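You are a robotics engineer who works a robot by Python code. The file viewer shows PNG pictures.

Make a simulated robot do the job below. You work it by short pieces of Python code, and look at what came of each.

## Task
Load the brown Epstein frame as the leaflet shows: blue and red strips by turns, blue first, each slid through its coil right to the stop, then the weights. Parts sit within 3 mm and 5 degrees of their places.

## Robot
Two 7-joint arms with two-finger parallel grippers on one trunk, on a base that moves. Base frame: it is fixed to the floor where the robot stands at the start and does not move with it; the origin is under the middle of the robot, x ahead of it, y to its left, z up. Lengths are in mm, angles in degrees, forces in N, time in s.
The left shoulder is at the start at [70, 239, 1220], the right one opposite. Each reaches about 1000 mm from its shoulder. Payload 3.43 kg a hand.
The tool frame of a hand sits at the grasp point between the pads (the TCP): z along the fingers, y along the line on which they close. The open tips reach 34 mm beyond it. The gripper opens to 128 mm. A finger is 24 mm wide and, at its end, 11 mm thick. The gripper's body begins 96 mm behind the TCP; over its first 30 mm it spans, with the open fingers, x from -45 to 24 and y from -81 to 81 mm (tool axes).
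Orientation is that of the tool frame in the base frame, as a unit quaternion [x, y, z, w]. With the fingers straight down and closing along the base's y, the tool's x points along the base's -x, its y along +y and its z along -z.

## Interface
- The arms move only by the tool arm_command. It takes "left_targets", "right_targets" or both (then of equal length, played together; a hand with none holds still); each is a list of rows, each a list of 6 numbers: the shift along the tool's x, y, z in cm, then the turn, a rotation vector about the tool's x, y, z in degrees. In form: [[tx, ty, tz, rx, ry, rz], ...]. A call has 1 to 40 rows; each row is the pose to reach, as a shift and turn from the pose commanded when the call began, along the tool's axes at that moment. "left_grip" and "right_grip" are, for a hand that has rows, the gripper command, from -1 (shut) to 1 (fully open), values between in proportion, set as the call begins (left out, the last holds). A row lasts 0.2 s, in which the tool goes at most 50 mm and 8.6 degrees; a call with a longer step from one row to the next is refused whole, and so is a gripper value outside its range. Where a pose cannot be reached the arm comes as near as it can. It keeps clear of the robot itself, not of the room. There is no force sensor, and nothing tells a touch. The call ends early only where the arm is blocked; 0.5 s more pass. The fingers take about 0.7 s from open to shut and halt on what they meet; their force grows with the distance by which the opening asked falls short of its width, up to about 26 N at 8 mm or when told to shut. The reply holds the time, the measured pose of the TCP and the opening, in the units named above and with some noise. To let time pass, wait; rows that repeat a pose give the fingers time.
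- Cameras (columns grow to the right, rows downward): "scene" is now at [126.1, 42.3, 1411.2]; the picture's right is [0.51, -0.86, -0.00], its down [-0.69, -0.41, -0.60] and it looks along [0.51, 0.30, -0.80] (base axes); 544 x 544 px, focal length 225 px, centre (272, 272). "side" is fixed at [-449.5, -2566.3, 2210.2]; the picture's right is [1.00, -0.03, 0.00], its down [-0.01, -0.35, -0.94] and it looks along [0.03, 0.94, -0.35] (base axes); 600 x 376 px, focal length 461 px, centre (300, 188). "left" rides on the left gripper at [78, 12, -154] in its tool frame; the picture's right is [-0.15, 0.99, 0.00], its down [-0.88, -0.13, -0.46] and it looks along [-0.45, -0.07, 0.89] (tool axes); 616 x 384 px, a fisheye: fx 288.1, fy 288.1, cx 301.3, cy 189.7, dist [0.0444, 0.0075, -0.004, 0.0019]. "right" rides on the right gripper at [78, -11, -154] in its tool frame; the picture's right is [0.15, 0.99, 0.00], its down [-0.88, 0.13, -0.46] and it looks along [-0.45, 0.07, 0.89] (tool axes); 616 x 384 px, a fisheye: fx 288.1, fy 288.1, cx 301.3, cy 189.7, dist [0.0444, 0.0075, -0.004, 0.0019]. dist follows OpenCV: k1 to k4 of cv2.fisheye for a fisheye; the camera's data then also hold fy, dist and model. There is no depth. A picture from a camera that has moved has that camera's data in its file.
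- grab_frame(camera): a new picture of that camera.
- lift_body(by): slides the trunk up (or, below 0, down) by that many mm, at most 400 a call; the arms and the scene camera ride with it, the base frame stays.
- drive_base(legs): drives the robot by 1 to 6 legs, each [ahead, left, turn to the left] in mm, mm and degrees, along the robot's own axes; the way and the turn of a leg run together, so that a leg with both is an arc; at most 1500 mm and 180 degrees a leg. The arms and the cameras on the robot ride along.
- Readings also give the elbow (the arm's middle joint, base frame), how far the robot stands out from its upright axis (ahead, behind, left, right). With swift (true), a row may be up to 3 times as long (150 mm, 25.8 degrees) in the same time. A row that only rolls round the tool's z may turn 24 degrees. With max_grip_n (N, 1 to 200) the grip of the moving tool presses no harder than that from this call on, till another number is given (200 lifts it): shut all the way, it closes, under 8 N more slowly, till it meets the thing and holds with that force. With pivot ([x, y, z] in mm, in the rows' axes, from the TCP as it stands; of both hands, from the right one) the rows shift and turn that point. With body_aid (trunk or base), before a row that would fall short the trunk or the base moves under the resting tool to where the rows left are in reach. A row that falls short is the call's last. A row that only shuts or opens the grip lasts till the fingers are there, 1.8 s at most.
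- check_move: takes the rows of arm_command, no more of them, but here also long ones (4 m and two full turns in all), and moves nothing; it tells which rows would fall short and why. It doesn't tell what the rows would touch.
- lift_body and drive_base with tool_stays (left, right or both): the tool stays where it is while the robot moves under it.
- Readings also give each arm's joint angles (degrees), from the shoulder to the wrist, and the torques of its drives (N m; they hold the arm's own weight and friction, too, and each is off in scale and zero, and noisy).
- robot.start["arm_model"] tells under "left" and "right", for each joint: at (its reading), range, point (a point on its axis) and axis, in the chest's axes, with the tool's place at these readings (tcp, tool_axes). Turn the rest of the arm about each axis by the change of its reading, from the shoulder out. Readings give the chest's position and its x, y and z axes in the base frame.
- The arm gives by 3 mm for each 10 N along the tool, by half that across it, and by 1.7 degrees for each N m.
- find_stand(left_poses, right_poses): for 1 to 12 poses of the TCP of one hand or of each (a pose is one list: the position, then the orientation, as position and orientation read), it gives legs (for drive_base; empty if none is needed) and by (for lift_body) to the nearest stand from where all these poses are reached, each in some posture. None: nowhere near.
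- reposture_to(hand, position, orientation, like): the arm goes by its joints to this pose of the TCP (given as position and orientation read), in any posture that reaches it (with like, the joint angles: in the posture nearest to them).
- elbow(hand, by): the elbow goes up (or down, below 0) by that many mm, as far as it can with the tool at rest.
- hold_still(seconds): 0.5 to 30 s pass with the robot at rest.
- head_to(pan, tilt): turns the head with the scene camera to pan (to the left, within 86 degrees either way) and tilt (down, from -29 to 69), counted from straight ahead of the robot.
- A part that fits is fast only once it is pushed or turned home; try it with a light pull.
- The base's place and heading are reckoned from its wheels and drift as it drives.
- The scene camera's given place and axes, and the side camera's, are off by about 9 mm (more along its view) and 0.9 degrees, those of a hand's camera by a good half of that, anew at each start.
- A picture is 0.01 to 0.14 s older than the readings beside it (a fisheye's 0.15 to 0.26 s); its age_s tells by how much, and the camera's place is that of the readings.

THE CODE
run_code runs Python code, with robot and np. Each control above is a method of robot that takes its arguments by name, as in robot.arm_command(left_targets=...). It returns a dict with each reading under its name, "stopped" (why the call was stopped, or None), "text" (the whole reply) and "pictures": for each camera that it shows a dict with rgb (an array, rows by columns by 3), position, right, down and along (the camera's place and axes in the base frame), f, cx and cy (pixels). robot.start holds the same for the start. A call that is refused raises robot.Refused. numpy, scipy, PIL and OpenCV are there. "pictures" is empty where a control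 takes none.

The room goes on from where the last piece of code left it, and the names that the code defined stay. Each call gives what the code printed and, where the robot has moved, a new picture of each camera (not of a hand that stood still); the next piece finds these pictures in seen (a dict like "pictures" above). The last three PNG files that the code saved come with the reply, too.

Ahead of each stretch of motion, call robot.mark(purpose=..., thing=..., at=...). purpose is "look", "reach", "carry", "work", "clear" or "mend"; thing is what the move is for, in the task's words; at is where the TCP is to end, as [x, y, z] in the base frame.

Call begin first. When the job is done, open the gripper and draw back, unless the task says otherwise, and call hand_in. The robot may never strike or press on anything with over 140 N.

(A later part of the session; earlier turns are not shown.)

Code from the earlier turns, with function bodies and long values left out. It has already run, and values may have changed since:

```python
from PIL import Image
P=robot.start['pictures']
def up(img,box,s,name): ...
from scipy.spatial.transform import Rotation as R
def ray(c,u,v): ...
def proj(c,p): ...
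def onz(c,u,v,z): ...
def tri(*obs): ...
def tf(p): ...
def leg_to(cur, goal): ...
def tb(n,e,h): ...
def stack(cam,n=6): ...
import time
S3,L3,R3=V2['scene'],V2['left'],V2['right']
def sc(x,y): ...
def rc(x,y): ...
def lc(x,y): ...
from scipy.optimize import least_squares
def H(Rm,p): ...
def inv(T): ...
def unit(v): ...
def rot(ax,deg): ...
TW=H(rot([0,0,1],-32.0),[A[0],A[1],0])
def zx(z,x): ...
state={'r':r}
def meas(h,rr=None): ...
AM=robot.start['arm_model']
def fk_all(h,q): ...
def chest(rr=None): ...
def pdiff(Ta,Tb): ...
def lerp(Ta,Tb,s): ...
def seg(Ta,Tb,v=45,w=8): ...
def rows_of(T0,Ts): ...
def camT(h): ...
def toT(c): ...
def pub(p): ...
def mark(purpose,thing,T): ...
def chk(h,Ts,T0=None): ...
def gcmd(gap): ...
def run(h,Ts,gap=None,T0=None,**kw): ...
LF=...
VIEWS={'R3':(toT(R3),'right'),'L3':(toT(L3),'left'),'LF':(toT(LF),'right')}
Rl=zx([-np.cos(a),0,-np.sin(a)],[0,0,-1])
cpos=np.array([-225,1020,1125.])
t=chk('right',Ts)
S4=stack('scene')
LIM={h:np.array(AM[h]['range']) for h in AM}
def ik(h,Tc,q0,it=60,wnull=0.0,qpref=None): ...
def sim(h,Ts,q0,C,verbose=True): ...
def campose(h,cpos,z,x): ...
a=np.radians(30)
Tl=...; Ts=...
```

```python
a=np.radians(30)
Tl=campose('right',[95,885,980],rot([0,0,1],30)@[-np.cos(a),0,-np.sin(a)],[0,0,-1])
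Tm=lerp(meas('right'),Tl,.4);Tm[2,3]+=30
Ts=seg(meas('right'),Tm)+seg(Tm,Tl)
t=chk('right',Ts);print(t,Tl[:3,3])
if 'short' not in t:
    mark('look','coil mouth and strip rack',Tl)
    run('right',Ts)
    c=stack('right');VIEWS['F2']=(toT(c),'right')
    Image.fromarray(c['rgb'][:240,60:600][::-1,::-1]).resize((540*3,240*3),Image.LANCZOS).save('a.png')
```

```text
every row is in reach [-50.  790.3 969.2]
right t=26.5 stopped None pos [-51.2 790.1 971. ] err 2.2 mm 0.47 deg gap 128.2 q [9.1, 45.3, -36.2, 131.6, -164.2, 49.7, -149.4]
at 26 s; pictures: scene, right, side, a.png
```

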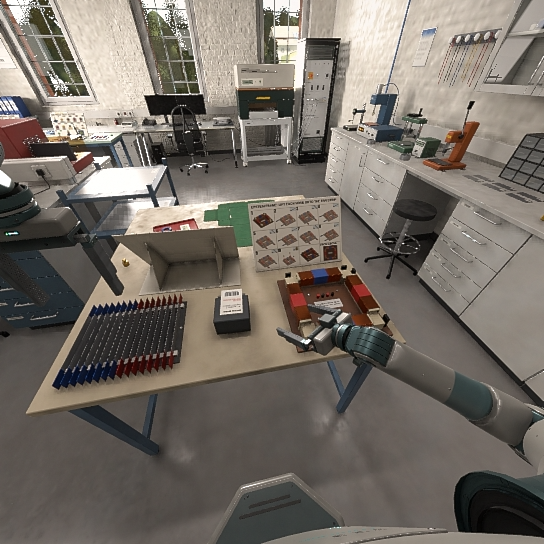

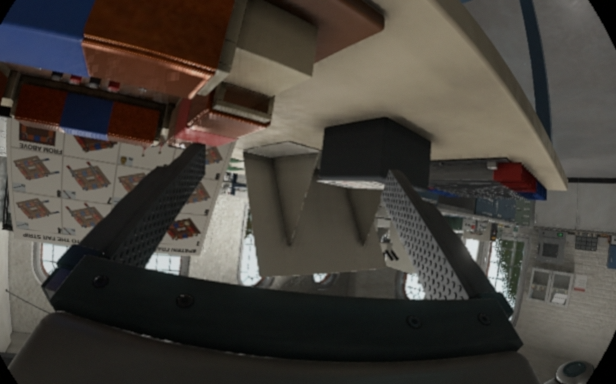

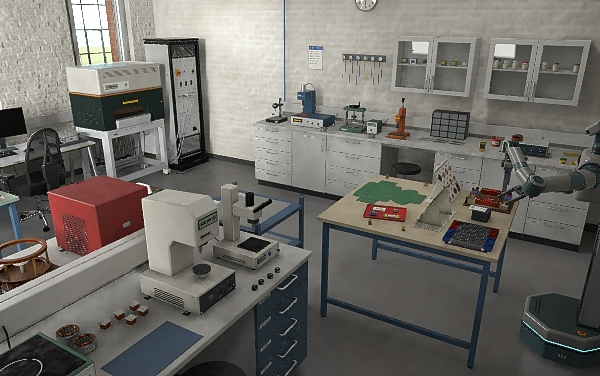

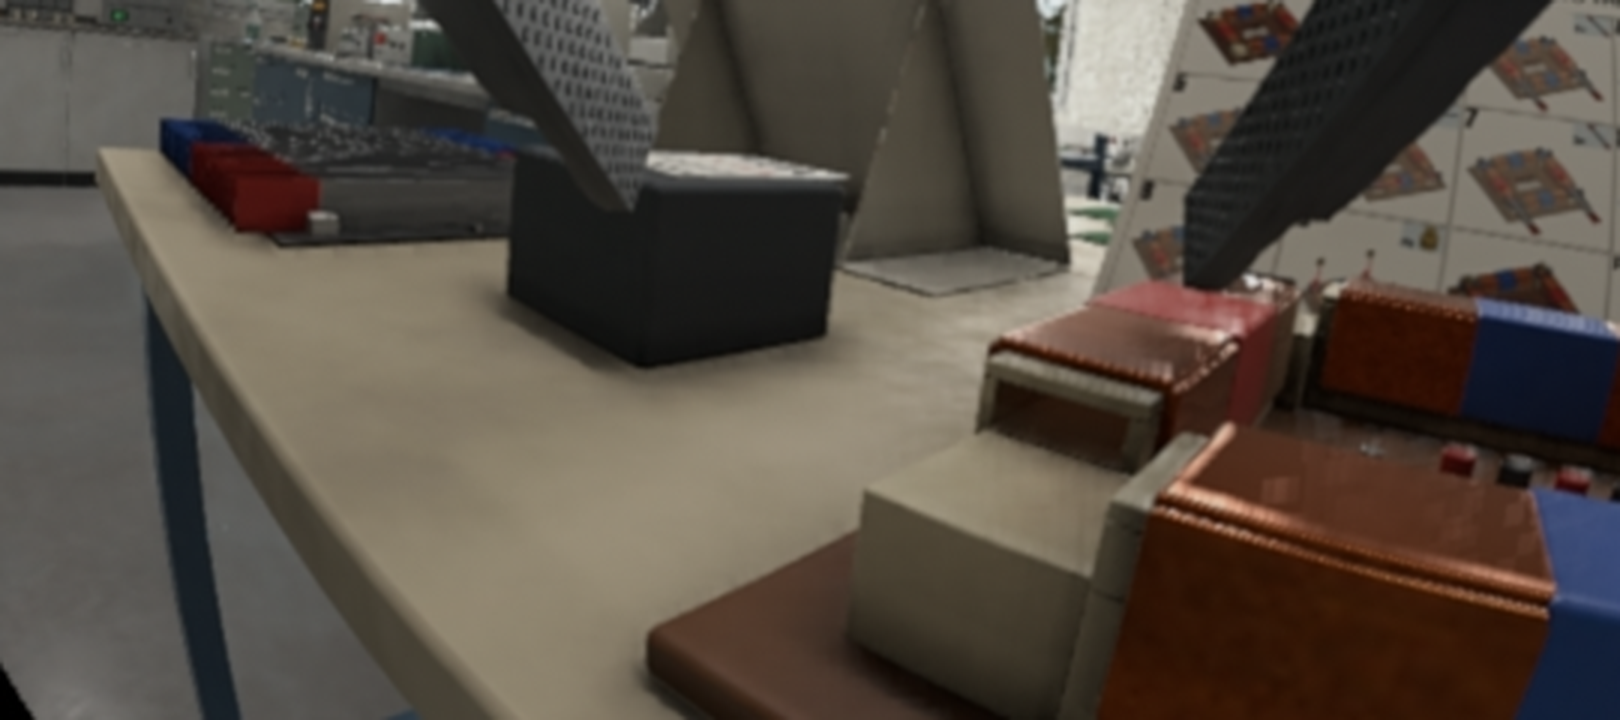

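```python
from PIL import ImageDraw
def view(c,box,s,name,gam=0.7,lines=None,pts=None,tick=10):
    x0,y0,x1,y1=box
    img=c['rgb'][y0:y1,x0:x1].astype(float)/255
    im=Image.fromarray((img**gam*255).astype(np.uint8)).resize(((x1-x0)*s,(y1-y0)*s),Image.BICUBIC)
    d=ImageDraw.Draw(im)
    f=lambda u,v:((u-x0+.5)*s,(v-y0+.5)*s)
    for u in range((x0//tick+1)*tick,x1,tick):
        X=f(u,0)[0];d.line([X,0,X,8],fill=(255,255,0));d.text((X-8,9),str(u),fill=(255,255,0))
    for v in range((y0//tick+1)*tick,y1,tick):
        Y=f(0,v)[1];d.line([0,Y,8,Y],fill=(255,255,0));d.text((10,Y-5),str(v),fill=(255,255,0))
    if lines is not None:
        for L in lines:
            col=L[2] if len(L)>2 else (0,255,0)
            t=np.linspace(0,1,12)[:,None];uv=proj(c,np.array(L[0])*(1-t)+np.array(L[1])*t)
            d.line([f(*p) for p in uv],fill=col,width=1)
    if pts is not None:
        for p in pts:
            X,Y=f(*(proj(c,p) if len(p)==3 else p));d.ellipse([X-2,Y-2,X+2,Y+2],outline=(0,255,255))
    if name: im.save(name)
    return im
view(VIEWS['F2'][0],(190,0,330,140),9,'a.png')
view(VIEWS['F1'][0],(170,0,310,140),9,'b.png')
view(VIEWS['F1'][0],(410,20,570,190),8,'c.png')
```

```text
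at 26 s; pictures: a.png, b.png, c.png
```

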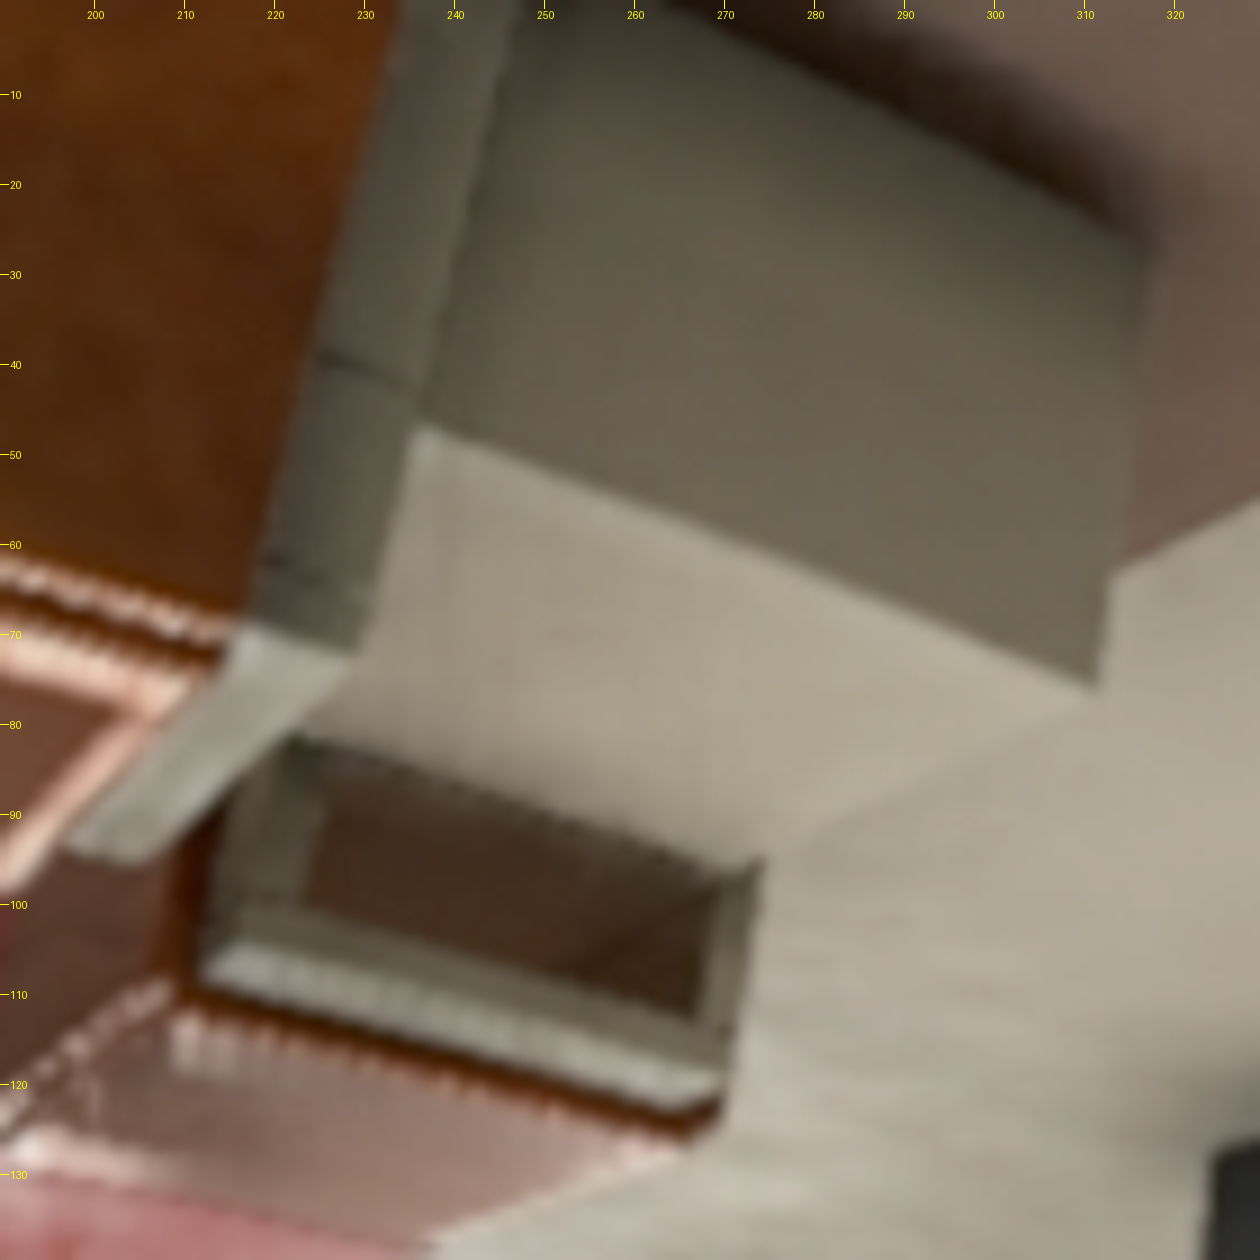

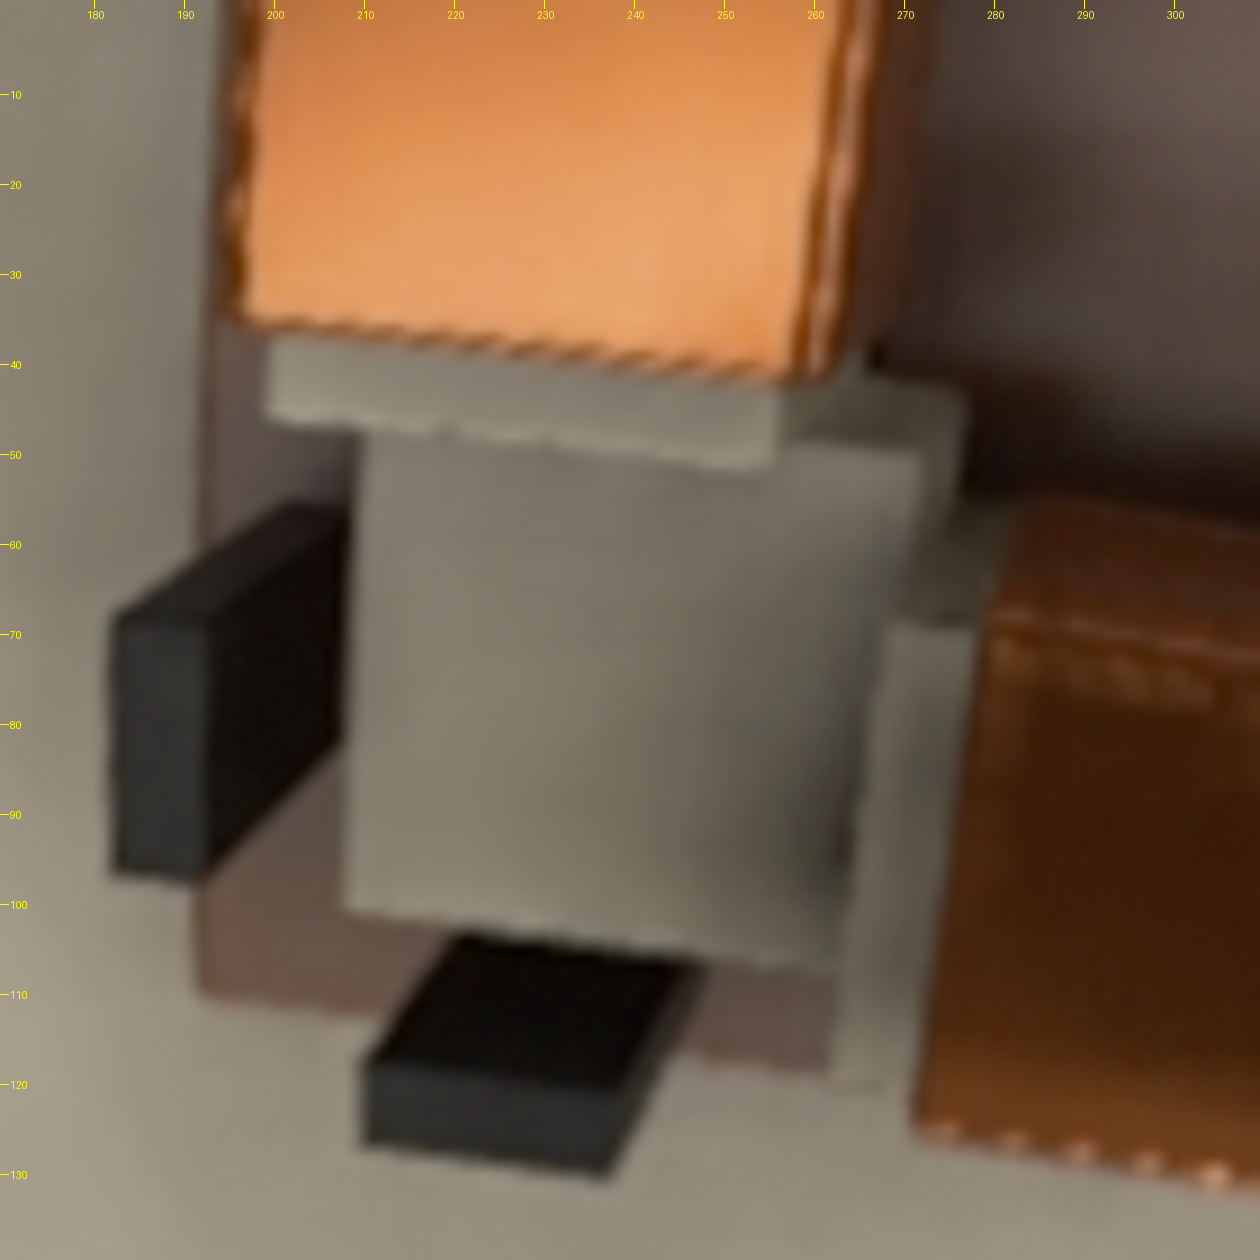

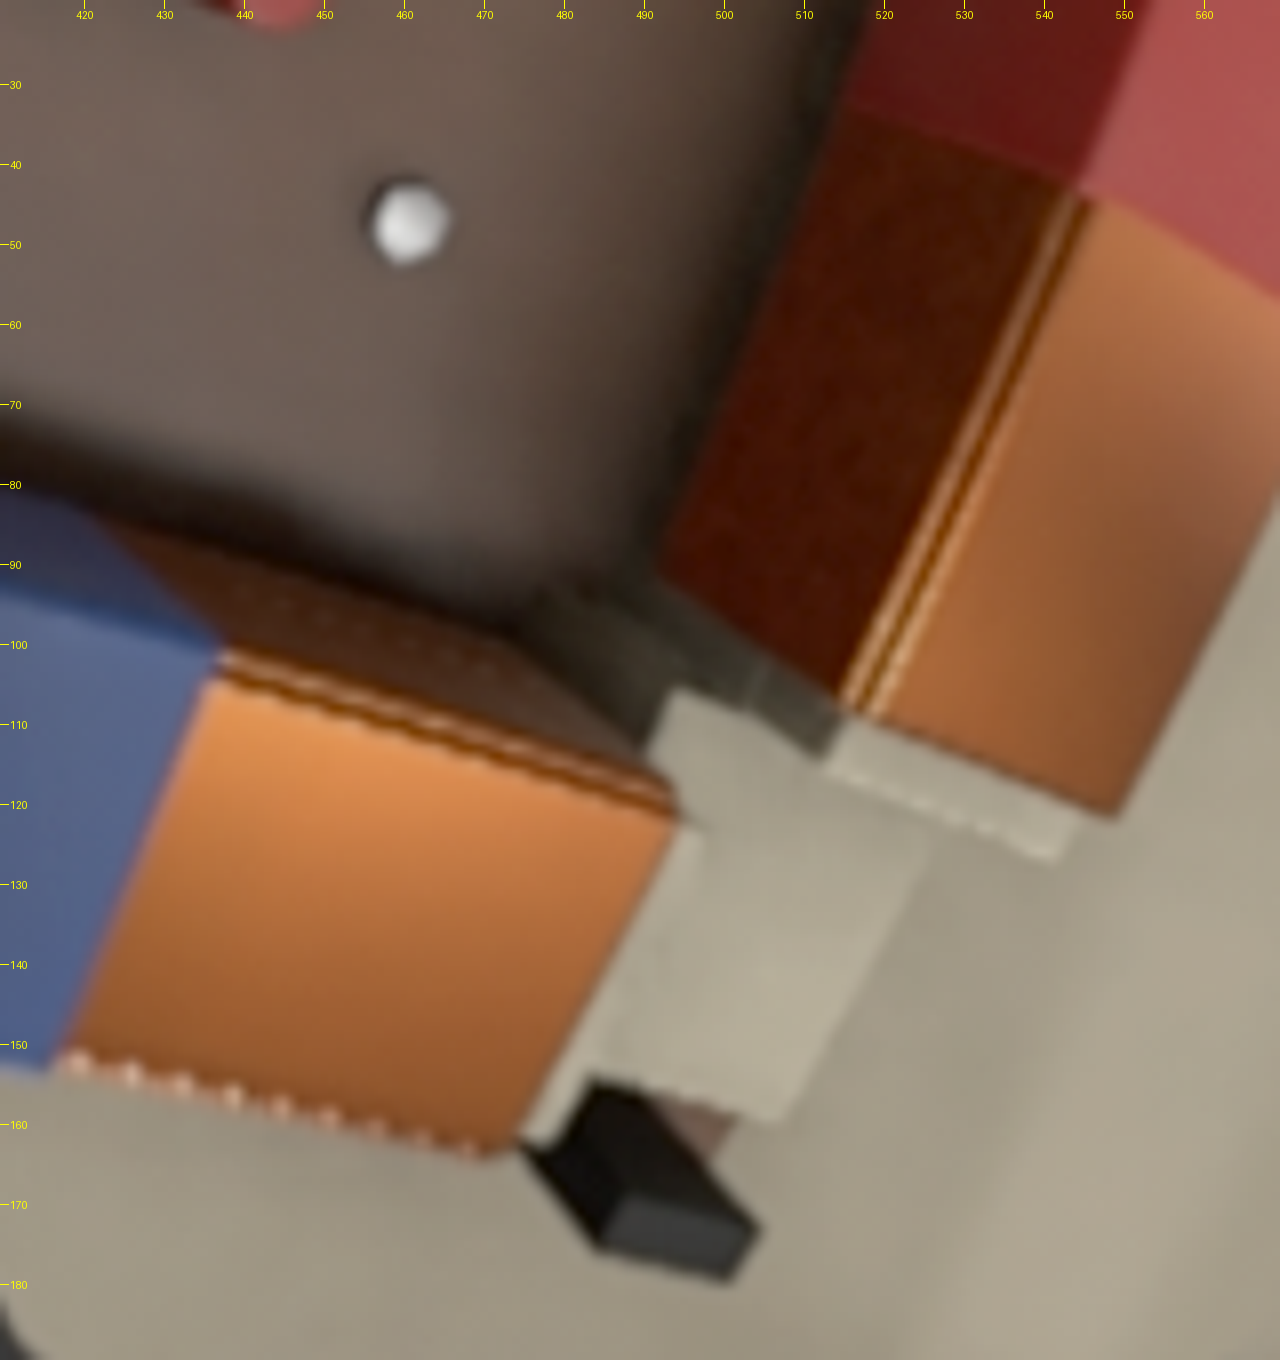

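```python
def adj(c,x):
    c=dict(c);M=np.stack([c['right'],c['down'],c['along']],1);M=R.from_matrix(M).as_matrix()
    c['position']=c['position']+M@x[:3];M=M@R.from_rotvec(np.radians(x[3:6])).as_matrix()
    c['right'],c['down'],c['along']=M[:,0],M[:,1],M[:,2];return c
def cr(x0,y0,s): return lambda X,Y:(x0+X/s-.5,y0+Y/s-.5)
OBS=[]
def add(vw,f,lst):
    for ex,X,Y in lst: OBS.append((vw,ex,np.array(f(X,Y))))
add('F1',cr(170,0,9),[('-bo,bo,zb',343,910),('-bi,bi,zb',920,452),('-tl,s+tw,zt',265,418),('-tl,s-tw,zt',777,468),('-s+tw,tl,zt',888,620),('-s-tw,tl,zt',830,1085),
 ('-s+sw,sd+st,zs',113,615),('-s+sw,sd,zs',210,622),('-s-sw,sd,zs',203,884),('-s-sw,sd+st,zs',110,876),
 ('-sd,s+sw,zs',362,1060),('-sd-st,s+sw,zs',360,1146),('-sd-st,s-sw,zs',612,1182),('-sd,s-sw,zs',622,1092),('-hp,hp,zp',195,998)])
add('F1',cr(410,20,8),[('-sx,-sx,zp+1',410,222),('-bi,-bi,zb',676,686),('-bo,-bo,zb',778,1122),('-tl,-s+tw,zt',822,766),('-tl,-s-tw,zt',1055,865),
 ('-sd,-s-sw,zs',762,1228),('-sd-st,-s-sw,zs',733,1284),('-sd-st,-s+sw,zs',597,1250),('-sd,-s+sw,zs',627,1192)])
add('F1',lambda X,Y:(560-X/4-.5,280-Y/4-.5),[('-sx,sx,zp+1',929,1081)])
add('F2',cr(190,0,9),[('bo,-bo,zb',1098,692),('bo,-bo,zp',1155,245),('bo,-tl,zb',418,424),('s+tw,-tl,zt',358,655),('s-tw,-tl,zt',135,866),
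 ('tl,-s-tw,zb',768,858),('tl,-s-tw,zt',728,1074),('tl,-s+tw,zt',240,942),('tl,-s-iw,zr',695,1020)])
add('F2',lambda X,Y:(600-X/3-.5,240-Y/3-.5),[('hp,-hp,zp',652,630)])
add('R3',cr(95,55,5),[('hp,-hp,zp',1028,212),('hp,hp,zp',122,127),('-hp,-hp,zp',912,993),('bo,-bo,zb',932,293),('sx,-sx,zp+1',681,472),('sx,sx,zp+1',373,434),('-sx,-sx,zp+1',668,757),
 ('tl,-s+tw,zt',791,437),('tl,-s-tw,zt',922,445),('bo,bo,zb',130,222)])
add('L3',cr(0,115,5),[('hp,-hp,zp',472,72),('hp,hp,zp',66,208),('bo,-bo,zb',398,168),('sx,sx,zp+1',241,363)])
G=dict(cn=-175,ce=950,psi=1,s=125,bo=146,bi=104,zb=895,zp=860,hp=170,tl=100,tw=21,zt=915,iw=17,zr=911,sd=150,st=8,sw=10,zs=920,sx=60)
def FT(g): return H(rot([0,0,1],g['psi']),[g['cn'],g['ce'],0])
def fpt(g,ex):
    p=np.array(eval(ex,{},g),float) if isinstance(ex,str) else np.array(ex,float)
    T=FT(g);return T[:3,:3]@p+T[:3,3]
CX={'right':np.zeros(6),'left':np.zeros(6)}
def fit():
    ks=list(G)
    def res(x):
        g=dict(zip(ks,x));cx={'right':x[-12:-6],'left':x[-6:]};cs={k:adj(v[0],cx[v[1]]) for k,v in VIEWS.items()}
        o=[(proj(cs[vw],fpt(g,ex))-uv)/0.6 for vw,ex,uv in OBS]
        return np.concatenate(o+[x[-12:]/np.tile([3,3,3,.35,.35,.35],2),(x[:len(ks)]-x0[:len(ks)])/50])
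    x0=np.r_[[G[k] for k in ks],CX['right'],CX['left']]
    s=least_squares(res,x0,loss='soft_l1');cov=np.linalg.inv(s.jac.T@s.jac);sd=np.sqrt(np.diag(cov))
    for i,k in enumerate(ks):G[k]=s.x[i];print('%s=%.2f(%.1f)'%(k,s.x[i],sd[i]),end=' ')
    CX['right'],CX['left']=s.x[-12:-6],s.x[-6:]
    print('\n',np.round(s.x[-12:],2).tolist(),np.round(sd[-12:],2).tolist())
    e=res(s.x)[:2*len(OBS)].reshape(-1,2)*.6;print('rms',np.sqrt((e**2).mean()))
    for o,ee in zip(OBS,e):
        if np.linalg.norm(ee)>1:print(o[0],o[1],ee)
fit()
```

```text
cn=-171.03(1.0) ce=943.90(3.0) psi=-0.87(0.1) s=125.06(0.2) bo=141.73(0.3) bi=95.34(0.4) zb=906.85(1.6) zp=873.12(1.6) hp=168.22(0.4) tl=95.15(0.2) tw=19.87(0.2) zt=922.94(1.7) iw=15.96(0.5) zr=919.36(1.7) sd=150.96(0.4) st=8.44(0.3) sw=11.52(0.2) zs=918.17(1.7) sx=60.20(0.3) 
 [2.16, -1.63, 1.72, -0.12, 0.59, 0.01, -2.47, 1.23, -0.16, 0.01, -0.17, -0.23] [3.05, 1.87, 1.17, 0.18, 0.08, 0.11, 3.68, 2.8, 2.84, 0.3, 0.22, 0.26]
rms 0.5686683646363043
F1 -sx,-sx,zp+1 [-1.2 -0.3]
F2 bo,-tl,zb [-2.  -1.2]
F2 tl,-s-tw,zb [-0.5  2.5]
R3 -hp,-hp,zp [-0.4  1.1]
R3 tl,-s+tw,zt [ 1.2 -0.4]
R3 tl,-s-tw,zt [-0.3  1.3]
L3 hp,-hp,zp [-1.2  0.6]
L3 sx,sx,zp+1 [ 1.2 -0.8]
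at 26 s; pictures: none, as the robot has not moved
```

```python
np.set_printoptions(precision=3)
for h in('left','right'):
    T,pts,axs=fk_all(h,np.zeros(7));print(T);print(np.c_[pts,axs])
np.set_printoptions(precision=1)
C2=adj(VIEWS['F2'][0],CX['right']);CR3=adj(VIEWS['R3'][0],CX['right']);CL3=adj(VIEWS['L3'][0],CX['left'])
view(C2,(310,100,580,220),5,'a.png')
view(CR3,(335,135,605,290),5,'b.png')
view(VIEWS['F1'][0],(40,130,240,300),6,'c.png',gam=.5)
```

```text
[[   -1.       -0.        0.004    68.939]
 [   -0.        1.        0.001   239.425]
 [   -0.004     0.001    -1.    -1000.301]
 [    0.        0.        0.        1.   ]]
[[  65.1    162.6      0.7      0.      -1.      -0.001]
 [  65.154  238.8      0.75     1.       0.       0.004]
 [  65.586  238.851 -127.813   -0.004   -0.001    1.   ]
 [  99.477  239.05  -427.542    0.      -1.      -0.001]
 [  67.25   239.169 -535.378   -0.004   -0.001    1.   ]
 [  68.092  239.255 -764.297    0.      -1.      -0.001]
 [  68.248  239.354 -819.298   -0.004   -0.001    1.   ]]
[[   -1.       -0.        0.004    69.068]
 [   -0.        1.        0.001  -239.434]
 [   -0.004     0.001    -1.    -1000.634]
 [    0.        0.        0.        1.   ]]
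[[  65.1   -164.       0.5      0.      -1.      -0.001]
 [  65.146 -240.1      0.455   -1.       0.      -0.004]
 [  65.67  -240.002 -128.075    0.004    0.001   -1.   ]
 [  99.433 -239.843 -427.873    0.      -1.      -0.001]
 [  67.252 -239.748 -535.692    0.004    0.      -1.   ]
 [  68.124 -239.615 -764.63     0.      -1.      -0.   ]
 [  68.352 -239.575 -819.631    0.004    0.001   -1.   ]]
at 26 s; pictures: a.png, b.png, c.png
```

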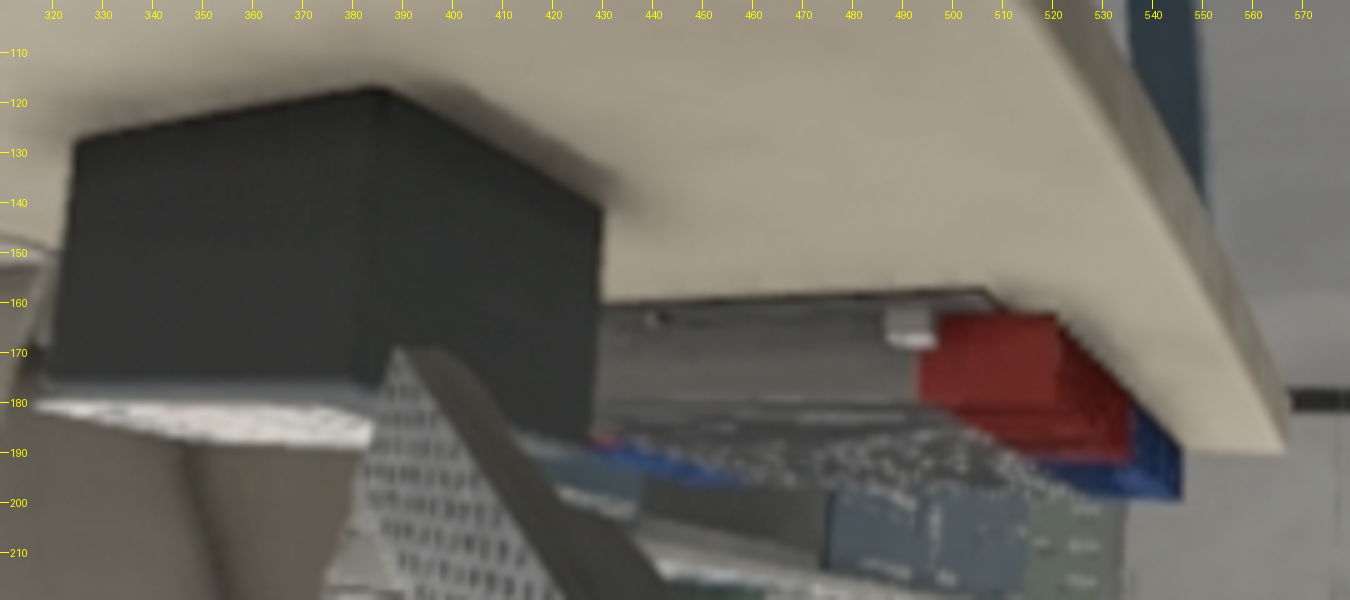

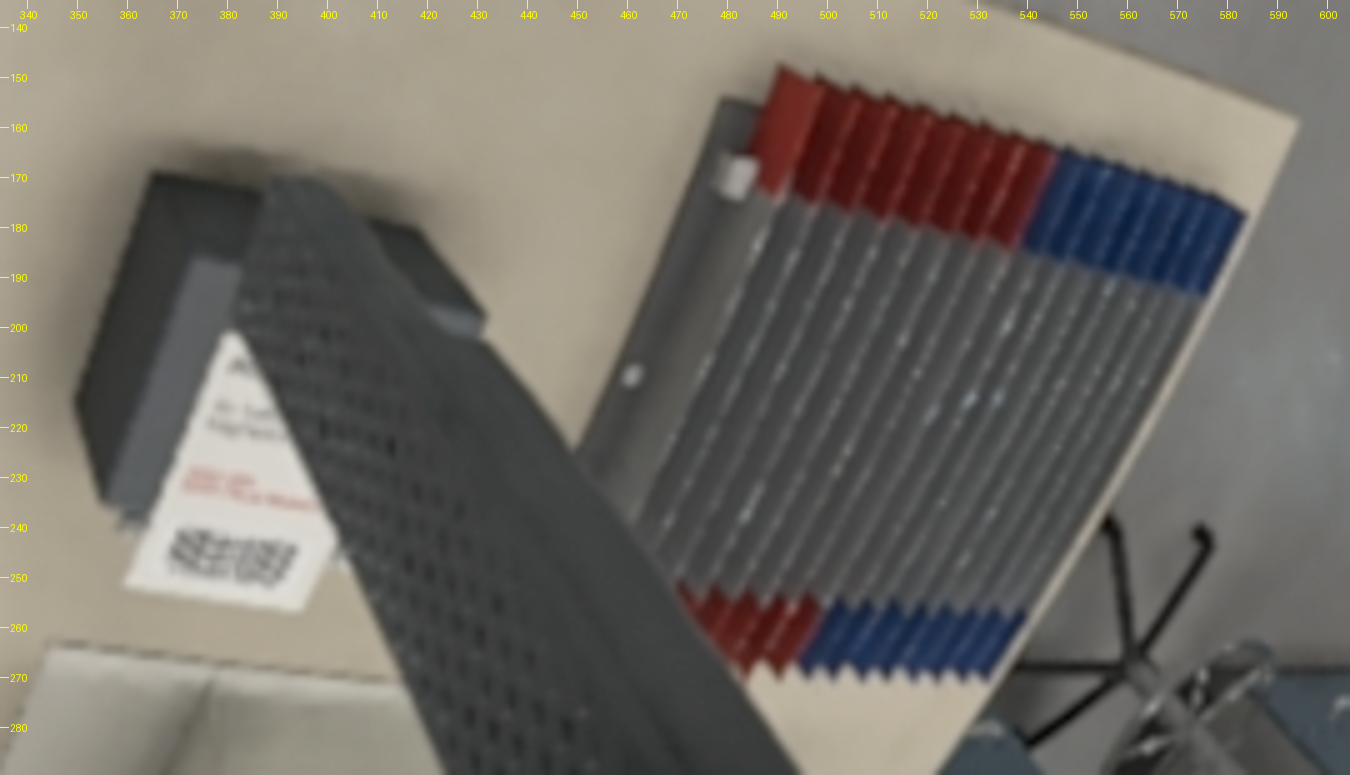

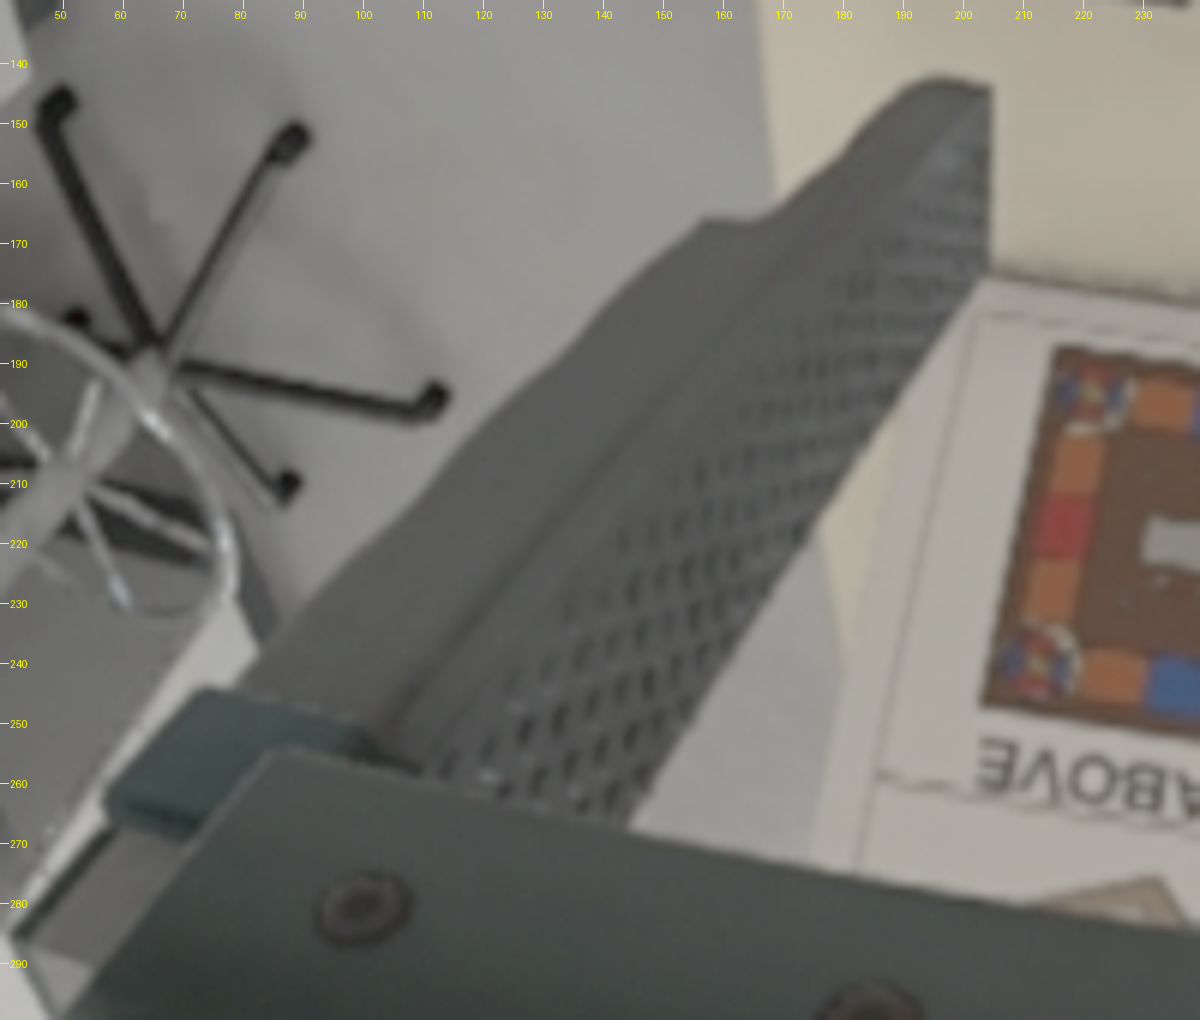

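```python
MOUNT={}
def nominal(h):
    s=1 if h=='left' else -1
    return np.array([78,12,-154.]) if h=='left' else np.array([78,-11,-154.])
# given camera pose relative to measured tool pose, now
for h in('left','right'):
    fs=[robot.grab_frame(camera=h) for _ in range(3)]
    for f in fs:
        c=toT(f['pictures'][h]);Tc=H(np.stack([c['right'],c['down'],c['along']],1),c['position'])
        print(h,c['position'],(inv(meas(h))@Tc)[:3,3],list(f.keys()))
def toolcam(h,x=None):
    M=camT(h);c=dict(P[h]);c['position']=M[:3,3].copy();c['right'],c['down'],c['along']=M[:3,0],M[:3,1],M[:3,2]
    return adj(c,CX[h] if x is None else x)
for x in(np.zeros(6),CX['right']):
    c=toolcam('right',x)
    print([proj(c,[sx,sy,34]) for sy in(-64.1,64.1) for sx in(12,-12)])
f2=cr(310,100,5);r3=cr(335,135,5);l3=cr(245,70,6)
def t3(nm,*o):
    p,e=tri(*[(c,)+tuple(uv) for c,uv in o]);print(nm,p,e);return p
t3('boxNRbottom',(C2,f2(382,85)),(CR3,r3(152,172)))
t3('boxFRbottom',(C2,f2(76,143)),(CR3,r3(74,402)))
t3('boxNLbottom',(C2,f2(603,207)),(CR3,r3(418,227)))
t3('boxNRtop',(C2,f2(372,388)),(CR3,r3(193,258)))
t3('labelFR',(C2,f2(33,405)),(CR3,r3(123,587)))
t3('rackNR',(C2,f2(985,288)),(CR3,r3(722,97)),(CL3,l3(74,249)))
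t3('red16 bottom',(C2,f2(1058,312)),(CR3,r3(780,63)))
t3('red16 top',(C2,f2(1060,398)),(CR3,r3(822,85)))
t3('blue1 top',(C2,f2(1183,500)),(CR3,r3(1247,213)),(CL3,l3(1141,82)))
t3('tableNL',(C2,f2(1289,453)),(CR3,r3(1300,121)),(CL3,(456,56)))
```

```text
left [  44.6  294.6 1400.4] [  79.8   10.7 -153.7] ['stopped', 'text', 'taken', 'pictures']
left [  44.6  294.6 1400.4] [  79.8   10.7 -153.7] ['stopped', 'text', 'taken', 'pictures']
left [  44.6  294.6 1400.4] [  79.8   10.7 -153.7] ['stopped', 'text', 'taken', 'pictures']
right [ 92.8 883.9 979.7] [  78.6  -10.4 -152.7] ['stopped', 'text', 'taken', 'pictures']
right [ 92.8 883.9 979.7] [  78.6  -10.4 -152.7] ['stopped', 'text', 'taken', 'pictures']
right [ 92.8 883.9 979.7] [  78.6  -10.4 -152.7] ['stopped', 'text', 'taken', 'pictures']
[array([210.5, 138.4]), array([209.8, 169.5]), array([388.6, 163.3]), array([380.1, 192.4])]
[array([203.7, 139.7]), array([203.2, 171. ]), array([383.5, 164.8]), array([375., 194.])]
boxNRbottom [-121.5  631.9  863.7] [1.1, 1.1]
boxFRbottom [-225.1  640.4  865.5] [0.8, 0.8]
boxNLbottom [-129.1  516.7  862.9] [0.4, 0.4]
boxNRtop [-120.4  631.3  935.7] [3.3, 3.3]
labelFR [-259.4  621.9  938.4] [3.2, 3.2]
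rackNR [-49.4 399.3 865.3] [1.6, 2.0, 0.9]
red16 bottom [-30.  376.3 867.8] [1.3, 1.3]
red16 top [-28.8 375.1 896.1] [1.4, 1.4]
blue1 top [-33.3  68.9 898.9] [2.9, 3.4, 1.4]
tableNL [ 14.1   5.6 865.9] [3.8, 3.3, 2.4]
at 26 s; pictures: none, as the robot has not moved
```

```python
Q4=np.linspace(2,144,300);W4=np.array([32.5,0,-428.3])+R.from_euler('y',-Q4[:,None],degrees=True).apply([-32.5,0,-336.7]);D4=np.linalg.norm(W4,axis=1)
PH=np.radians(np.arange(-180,180,5))
def aik(h,Tc):
    sg=1 if h=='left' else -1
    S=np.array([65.1,sg*239.5,.6]);W=Tc[:3,3]-236*Tc[:3,2];v=W-S;d=np.linalg.norm(v)
    if d>D4[20] or d<D4[-1]:return None
    i0=int(np.argmax(D4));q4=np.interp(-d,-D4[i0:],Q4[i0:]);Ry=rot([0,1,0],-q4)
    w=np.array([32.5,0,-428.3])+Ry@[-32.5,0,-336.7]
    u=v/d;a=unit(np.cross(u,[0,0,1.]) if abs(u[2])<.999 else [0,1,0]);B=np.stack([u,a,np.cross(u,a)],1)
    uw=unit(w);Aw=np.stack([uw,[0,1,0],np.cross(uw,[0,1,0])],1)
    Ru=R.from_rotvec(PH[:,None]*u).as_matrix()@(B@Aw.T)
    e=R.from_matrix(Ru).as_euler('YXZ',degrees=True)
    Rw=(Ru@Ry).transpose(0,2,1)@(Tc[:3,:3]@np.diag([-1,1,-1.]))
    f=R.from_matrix(Rw).as_euler('ZYZ',degrees=True)
    wr=lambda x:(x+180)%360-180
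    el=S+Ru@np.array([32.5,0,-428.3]);out=[]
    for e_ in(e,np.c_[wr(e[:,0]+180),wr(180-e[:,1]),wr(e[:,2]+180)]):
      for f_ in(f,np.c_[wr(f[:,0]+180),-f[:,1],wr(f[:,2]+180)]):
        out.append(np.c_[-e_[:,0],sg*e_[:,1],sg*e_[:,2],np.full(len(PH),q4),sg*f_[:,0],-f_[:,1],sg*f_[:,2]])
    q=np.vstack(out);el=np.tile(el,(4,1))
    m=np.minimum(q-LIM[h][:,0],LIM[h][:,1]-q).min(1)
    return q,el,m
def best(h,T,C,s6=None):
    o=aik(h,inv(C)@T)
    if o is None:return -99,None,None
    q,el,m=o;sg=1 if h=='left' else -1
    elw=el@C[:3,:3].T+C[:3,3]
    ok=((sg*el[:,1]>250)|(el[:,0]>330))&((elw[:,2]>1020)|(elw[:,0]>150))&(el[:,2]<120)&(q[:,1]<90)
    if s6 is not None: ok&=(np.sign(q[:,5])==s6)
    m=np.where(ok,m,-98);i=np.argmax(m);return m[i],q[i],elw[i]
print(best('right',meas('right'),chest()))
def cs(d): return np.cos(np.radians(d)),np.sin(np.radians(d))
def pick_pose(e,b,top=True,n=-30,z=885): c,s=cs(b);return H(zx([-c,0,-s],np.array([-s,0,c])*(1 if top else -1)),[n+15,e,z+10])
def red_pose(n,e,b=20): c,s=cs(b);return H(zx([-c,-s,0],[-s,c,0]),[n+10,e,912])
def blue_pose(n,e,b=45): c,s=cs(b);return H(zx([0,c,-s],[0,-s,-c]),[n,e-5,925])
PS={'bp1':('right',pick_pose(69,30)),'bp8':('right',pick_pose(213,30)),'rp1':('right',pick_pose(233,20)),'rp8':('right',pick_pose(376,20)),
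 'rl0':('right',red_pose(240,819)),'rl1':('right',red_pose(-10,819)),'rr0':('right',red_pose(240,1069)),'rr1':('right',red_pose(-10,1069)),
 'bn0':('left',blue_pose(-50,530)),'bn1':('left',blue_pose(-48,790)),'bf0':('left',blue_pose(-300,530)),'bf1':('left',blue_pose(-298,790))}
res=[]
for n in(380,430,480,530):
 for e in(400,450,500,550,600):
  for hd in(140,150,160,170,180):
   for z in(1150,1220,1290):
    C=H(rot([0,0,1],hd),[n,e,z]);ms=[best(h,T,C)[0] for h,T in PS.values()]
    res.append((min(ms),n,e,hd,z,np.round(ms)))
res.sort(key=lambda x:-x[0])
print(list(PS))
for x in res[:15]:print(x)
```

```text
(np.float64(13.100887695819779), array([  83. ,   50.8, -132.6,  130.9,  -22.7,  -53.4,  107.9]), array([ 138.9, 1171.2, 1279. ]))
['bp1', 'bp8', 'rp1', 'rp8', 'rl0', 'rl1', 'rr0', 'rr1', 'bn0', 'bn1', 'bf0', 'bf1']
(np.float64(-13.723864998226645), 380, 400, 180, 1150, array([-14.,  -5.,  -9.,  -8.,  12.,   9.,  24.,  44.,  19.,  11.,  38.,  -7.]))
(np.float64(-18.907556698488044), 430, 400, 170, 1150, array([-19.,  -3.,  -5.,  -1.,   7.,  15.,  35.,  53.,  19.,  23.,  49.,   6.]))
(np.float64(-19.927803535182818), 380, 450, 180, 1150, array([-20.,  -8., -11.,  -8.,  -9.,   4.,  25.,  40.,  15.,  17.,  44.,   8.]))
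(np.float64(-98.0), 380, 400, 140, 1290, array([-98., -98., -98.,  12.,  28.,  42.,  53.,  57.,   1.,  28.,  40.,  60.]))
(np.float64(-98.0), 380, 400, 150, 1220, array([-98., -15., -13.,   8.,  16.,  27.,  48.,  65.,   1.,  31.,  42.,  47.]))
(np.float64(-98.0), 380, 400, 150, 1290, array([-98., -98., -98.,  13.,  27.,  36.,  50.,  66.,   7.,  36.,  47.,  46.]))
(np.float64(-98.0), 380, 400, 160, 1150, array([-98., -12., -12.,  -7.,   8.,  14.,  37.,  53.,   4.,  33.,  48.,  33.]))
(np.float64(-98.0), 380, 400, 160, 1220, array([-98.,  -8.,  -7.,  -6.,  16.,  22.,  36.,  60.,   7.,  33.,  50.,  32.]))
(np.float64(-98.0), 380, 400, 160, 1290, array([-98.,  -5.,  -2.,  -0.,  27.,  32.,  36.,  66.,  13.,  33.,  55.,  30.]))
(np.float64(-98.0), 380, 400, 170, 1150, array([-98.,  -8., -11.,  -8.,  10.,  11.,  29.,  50.,  11.,  22.,  53.,  16.]))
(np.float64(-98.0), 380, 400, 170, 1220, array([-98.,  -6.,  -9.,  -7.,  18.,  19.,  29.,  56.,  14.,  22.,  52.,  15.]))
(np.float64(-98.0), 380, 400, 170, 1290, array([-98.,  -1.,  -4.,  23.,  28.,  30.,  30.,  56.,  20.,  22.,  50.,  12.]))
(np.float64(-98.0), 380, 450, 150, 1290, array([-98., -98., -98.,   3.,  22.,  32.,  53.,  65.,   4.,  29.,  44.,  53.]))
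(np.float64(-98.0), 380, 450, 160, 1150, array([-98., -17., -18.,  -8.,   2.,   9.,  36.,  43.,   0.,  29.,  45.,  40.]))
(np.float64(-98.0), 380, 450, 160, 1220, array([-98., -15., -13.,  -7.,  11.,  17.,  36.,  51.,   4.,  32.,  48.,  39.]))
at 26 s; pictures: none, as the robot has not moved
```

```python
def redE_pose(n,e,b=45): c,s=cs(b);return H(zx([-c,0,-s],[s,0,-c]),[n+5,e,925])
def search(PS,ns,es,hds,zs,top=8):
    res=[]
    for n in ns:
     for e in es:
      for hd in hds:
       for z in zs:
        C=H(rot([0,0,1],hd),[n,e,z]);ms=[]
        for h,T in PS.values():
            ms.append(best(h,T,C)[0])
            if ms[-1]<-10:break
        res.append((round(min(ms),1),n,e,hd,z,np.round(ms)))
    res.sort(key=lambda x:-x[0]);print(list(PS))
    for x in res[:top]:print(x)
t0=time.time()
RED=lambda b:{'rp1':('right',pick_pose(233,b)),'rl0':('right',red_pose(240,819,b)),'rp8':('right',pick_pose(376,b)),'rl1':('right',red_pose(-10,819,b)),'rr0':('right',red_pose(240,1069,b)),'rr1':('right',red_pose(-10,1069,b))}
BL=lambda h,b:{'bf1':(h,blue_pose(-298,790,b)),'bf0':(h,blue_pose(-300,530,b)),'bn0':(h,blue_pose(-50,530,b)),'bn1':(h,blue_pose(-48,790,b))}
REDE=lambda b:{'el0':('right',redE_pose(240,819,b)),'el1':('right',redE_pose(-10,819,b)),'er0':('right',redE_pose(240,1069,b)),'er1':('right',redE_pose(-10,1069,b))}
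LP={'lp1':('left',pick_pose(69,90,False,n=-180)),'lp16':('left',pick_pose(376,90,False,n=-180))}
rg=dict(ns=(380,440,500,560),es=(300,370,440,510),hds=(150,165,180,195),zs=(1220,1300,1380))
print('option1');search({'bp1':('right',pick_pose(69,60)),**RED(25),**BL('left',45)},**rg)
print('option2');search({**BL('right',50),**REDE(50),**LP},**rg)
print('option3');search({**BL('right',50),**RED(25),**LP},**rg)
print(time.time()-t0)
```

```text
option1
['bp1', 'rp1', 'rl0', 'rp8', 'rl1', 'rr0', 'rr1', 'bf1', 'bf0', 'bn0', 'bn1']
(np.float64(-11.0), 440, 510, 195, 1380, array([-11.]))
(np.float64(-11.3), 380, 510, 195, 1380, array([-11.]))
(np.float64(-12.0), 440, 440, 180, 1300, array([-12.]))
(np.float64(-12.1), 500, 440, 180, 1220, array([-12.]))
(np.float64(-12.3), 440, 440, 180, 1220, array([-12.]))
(np.float64(-12.3), 560, 510, 195, 1300, array([-12.]))
(np.float64(-12.9), 380, 440, 180, 1300, array([-13.]))
(np.float64(-12.9), 500, 440, 180, 1300, array([-13.]))
option2
['bf1', 'bf0', 'bn0', 'bn1', 'el0', 'el1', 'er0', 'er1', 'lp1', 'lp16']
(np.float64(15.7), 380, 300, 180, 1380, array([31., 24., 18., 19., 16., 20., 32., 46., 43., 28.]))
(np.float64(14.3), 440, 300, 180, 1380, array([35., 25., 20., 23., 14., 25., 35., 52., 44., 25.]))
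(np.float64(11.5), 380, 370, 195, 1380, array([28., 22., 18., 17., 13., 12., 27., 37., 44., 19.]))
(np.float64(10.9), 380, 300, 195, 1300, array([26., 21., 14., 12., 13., 12., 22., 36., 41., 11.]))
(np.float64(10.3), 440, 370, 195, 1380, array([31., 24., 20., 22., 10., 15., 37., 41., 45., 14.]))
(np.float64(10.0), 380, 300, 165, 1380, array([33., 10., 19., 23., 13., 25., 39., 65., 32., 43.]))
(np.float64(9.7), 380, 300, 195, 1380, array([31., 23., 18., 20., 22., 20., 30., 38., 44., 10.]))
(np.float64(6.8), 380, 300, 180, 1300, array([28., 22., 17., 16.,  7., 12., 39., 43., 36., 29.]))
option3
['bf1', 'bf0', 'bn0', 'bn1', 'rp1', 'rl0', 'rp8', 'rl1', 'rr0', 'rr1', 'lp1', 'lp16']
(np.float64(13.6), 440, 300, 180, 1300, array([31., 24., 19., 19., 20., 29., 14., 48., 19., 27., 43., 27.]))
(np.float64(9.5), 380, 300, 180, 1300, array([28., 22., 17., 16., 15., 24., 10., 45., 10., 32., 36., 29.]))
(np.float64(9.4), 440, 370, 180, 1380, array([32., 13., 21., 21.,  9., 31., 31., 53., 24., 35., 47., 34.]))
(np.float64(9.3), 500, 300, 180, 1220, array([30., 20., 18., 19.,  9., 32.,  9., 42., 27., 42., 38., 24.]))
(np.float64(8.2), 500, 370, 195, 1300, array([29., 23., 19., 18., 18., 15., 17., 38., 21., 40., 40.,  8.]))
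(np.float64(8.0), 500, 440, 195, 1300, array([26., 21., 20., 16.,  8., 18., 25., 34., 24., 43., 42., 18.]))
(np.float64(7.5), 500, 370, 195, 1220, array([24., 20., 18., 11.,  9.,  8.,  8., 31., 22., 41., 40., 10.]))
(np.float64(7.3), 440, 370, 195, 1380, array([31., 24., 20., 22., 21., 16., 25., 39.,  7., 28., 45., 14.]))
1.4592885971069336
at 26 s; pictures: none, as the robot has not moved
```

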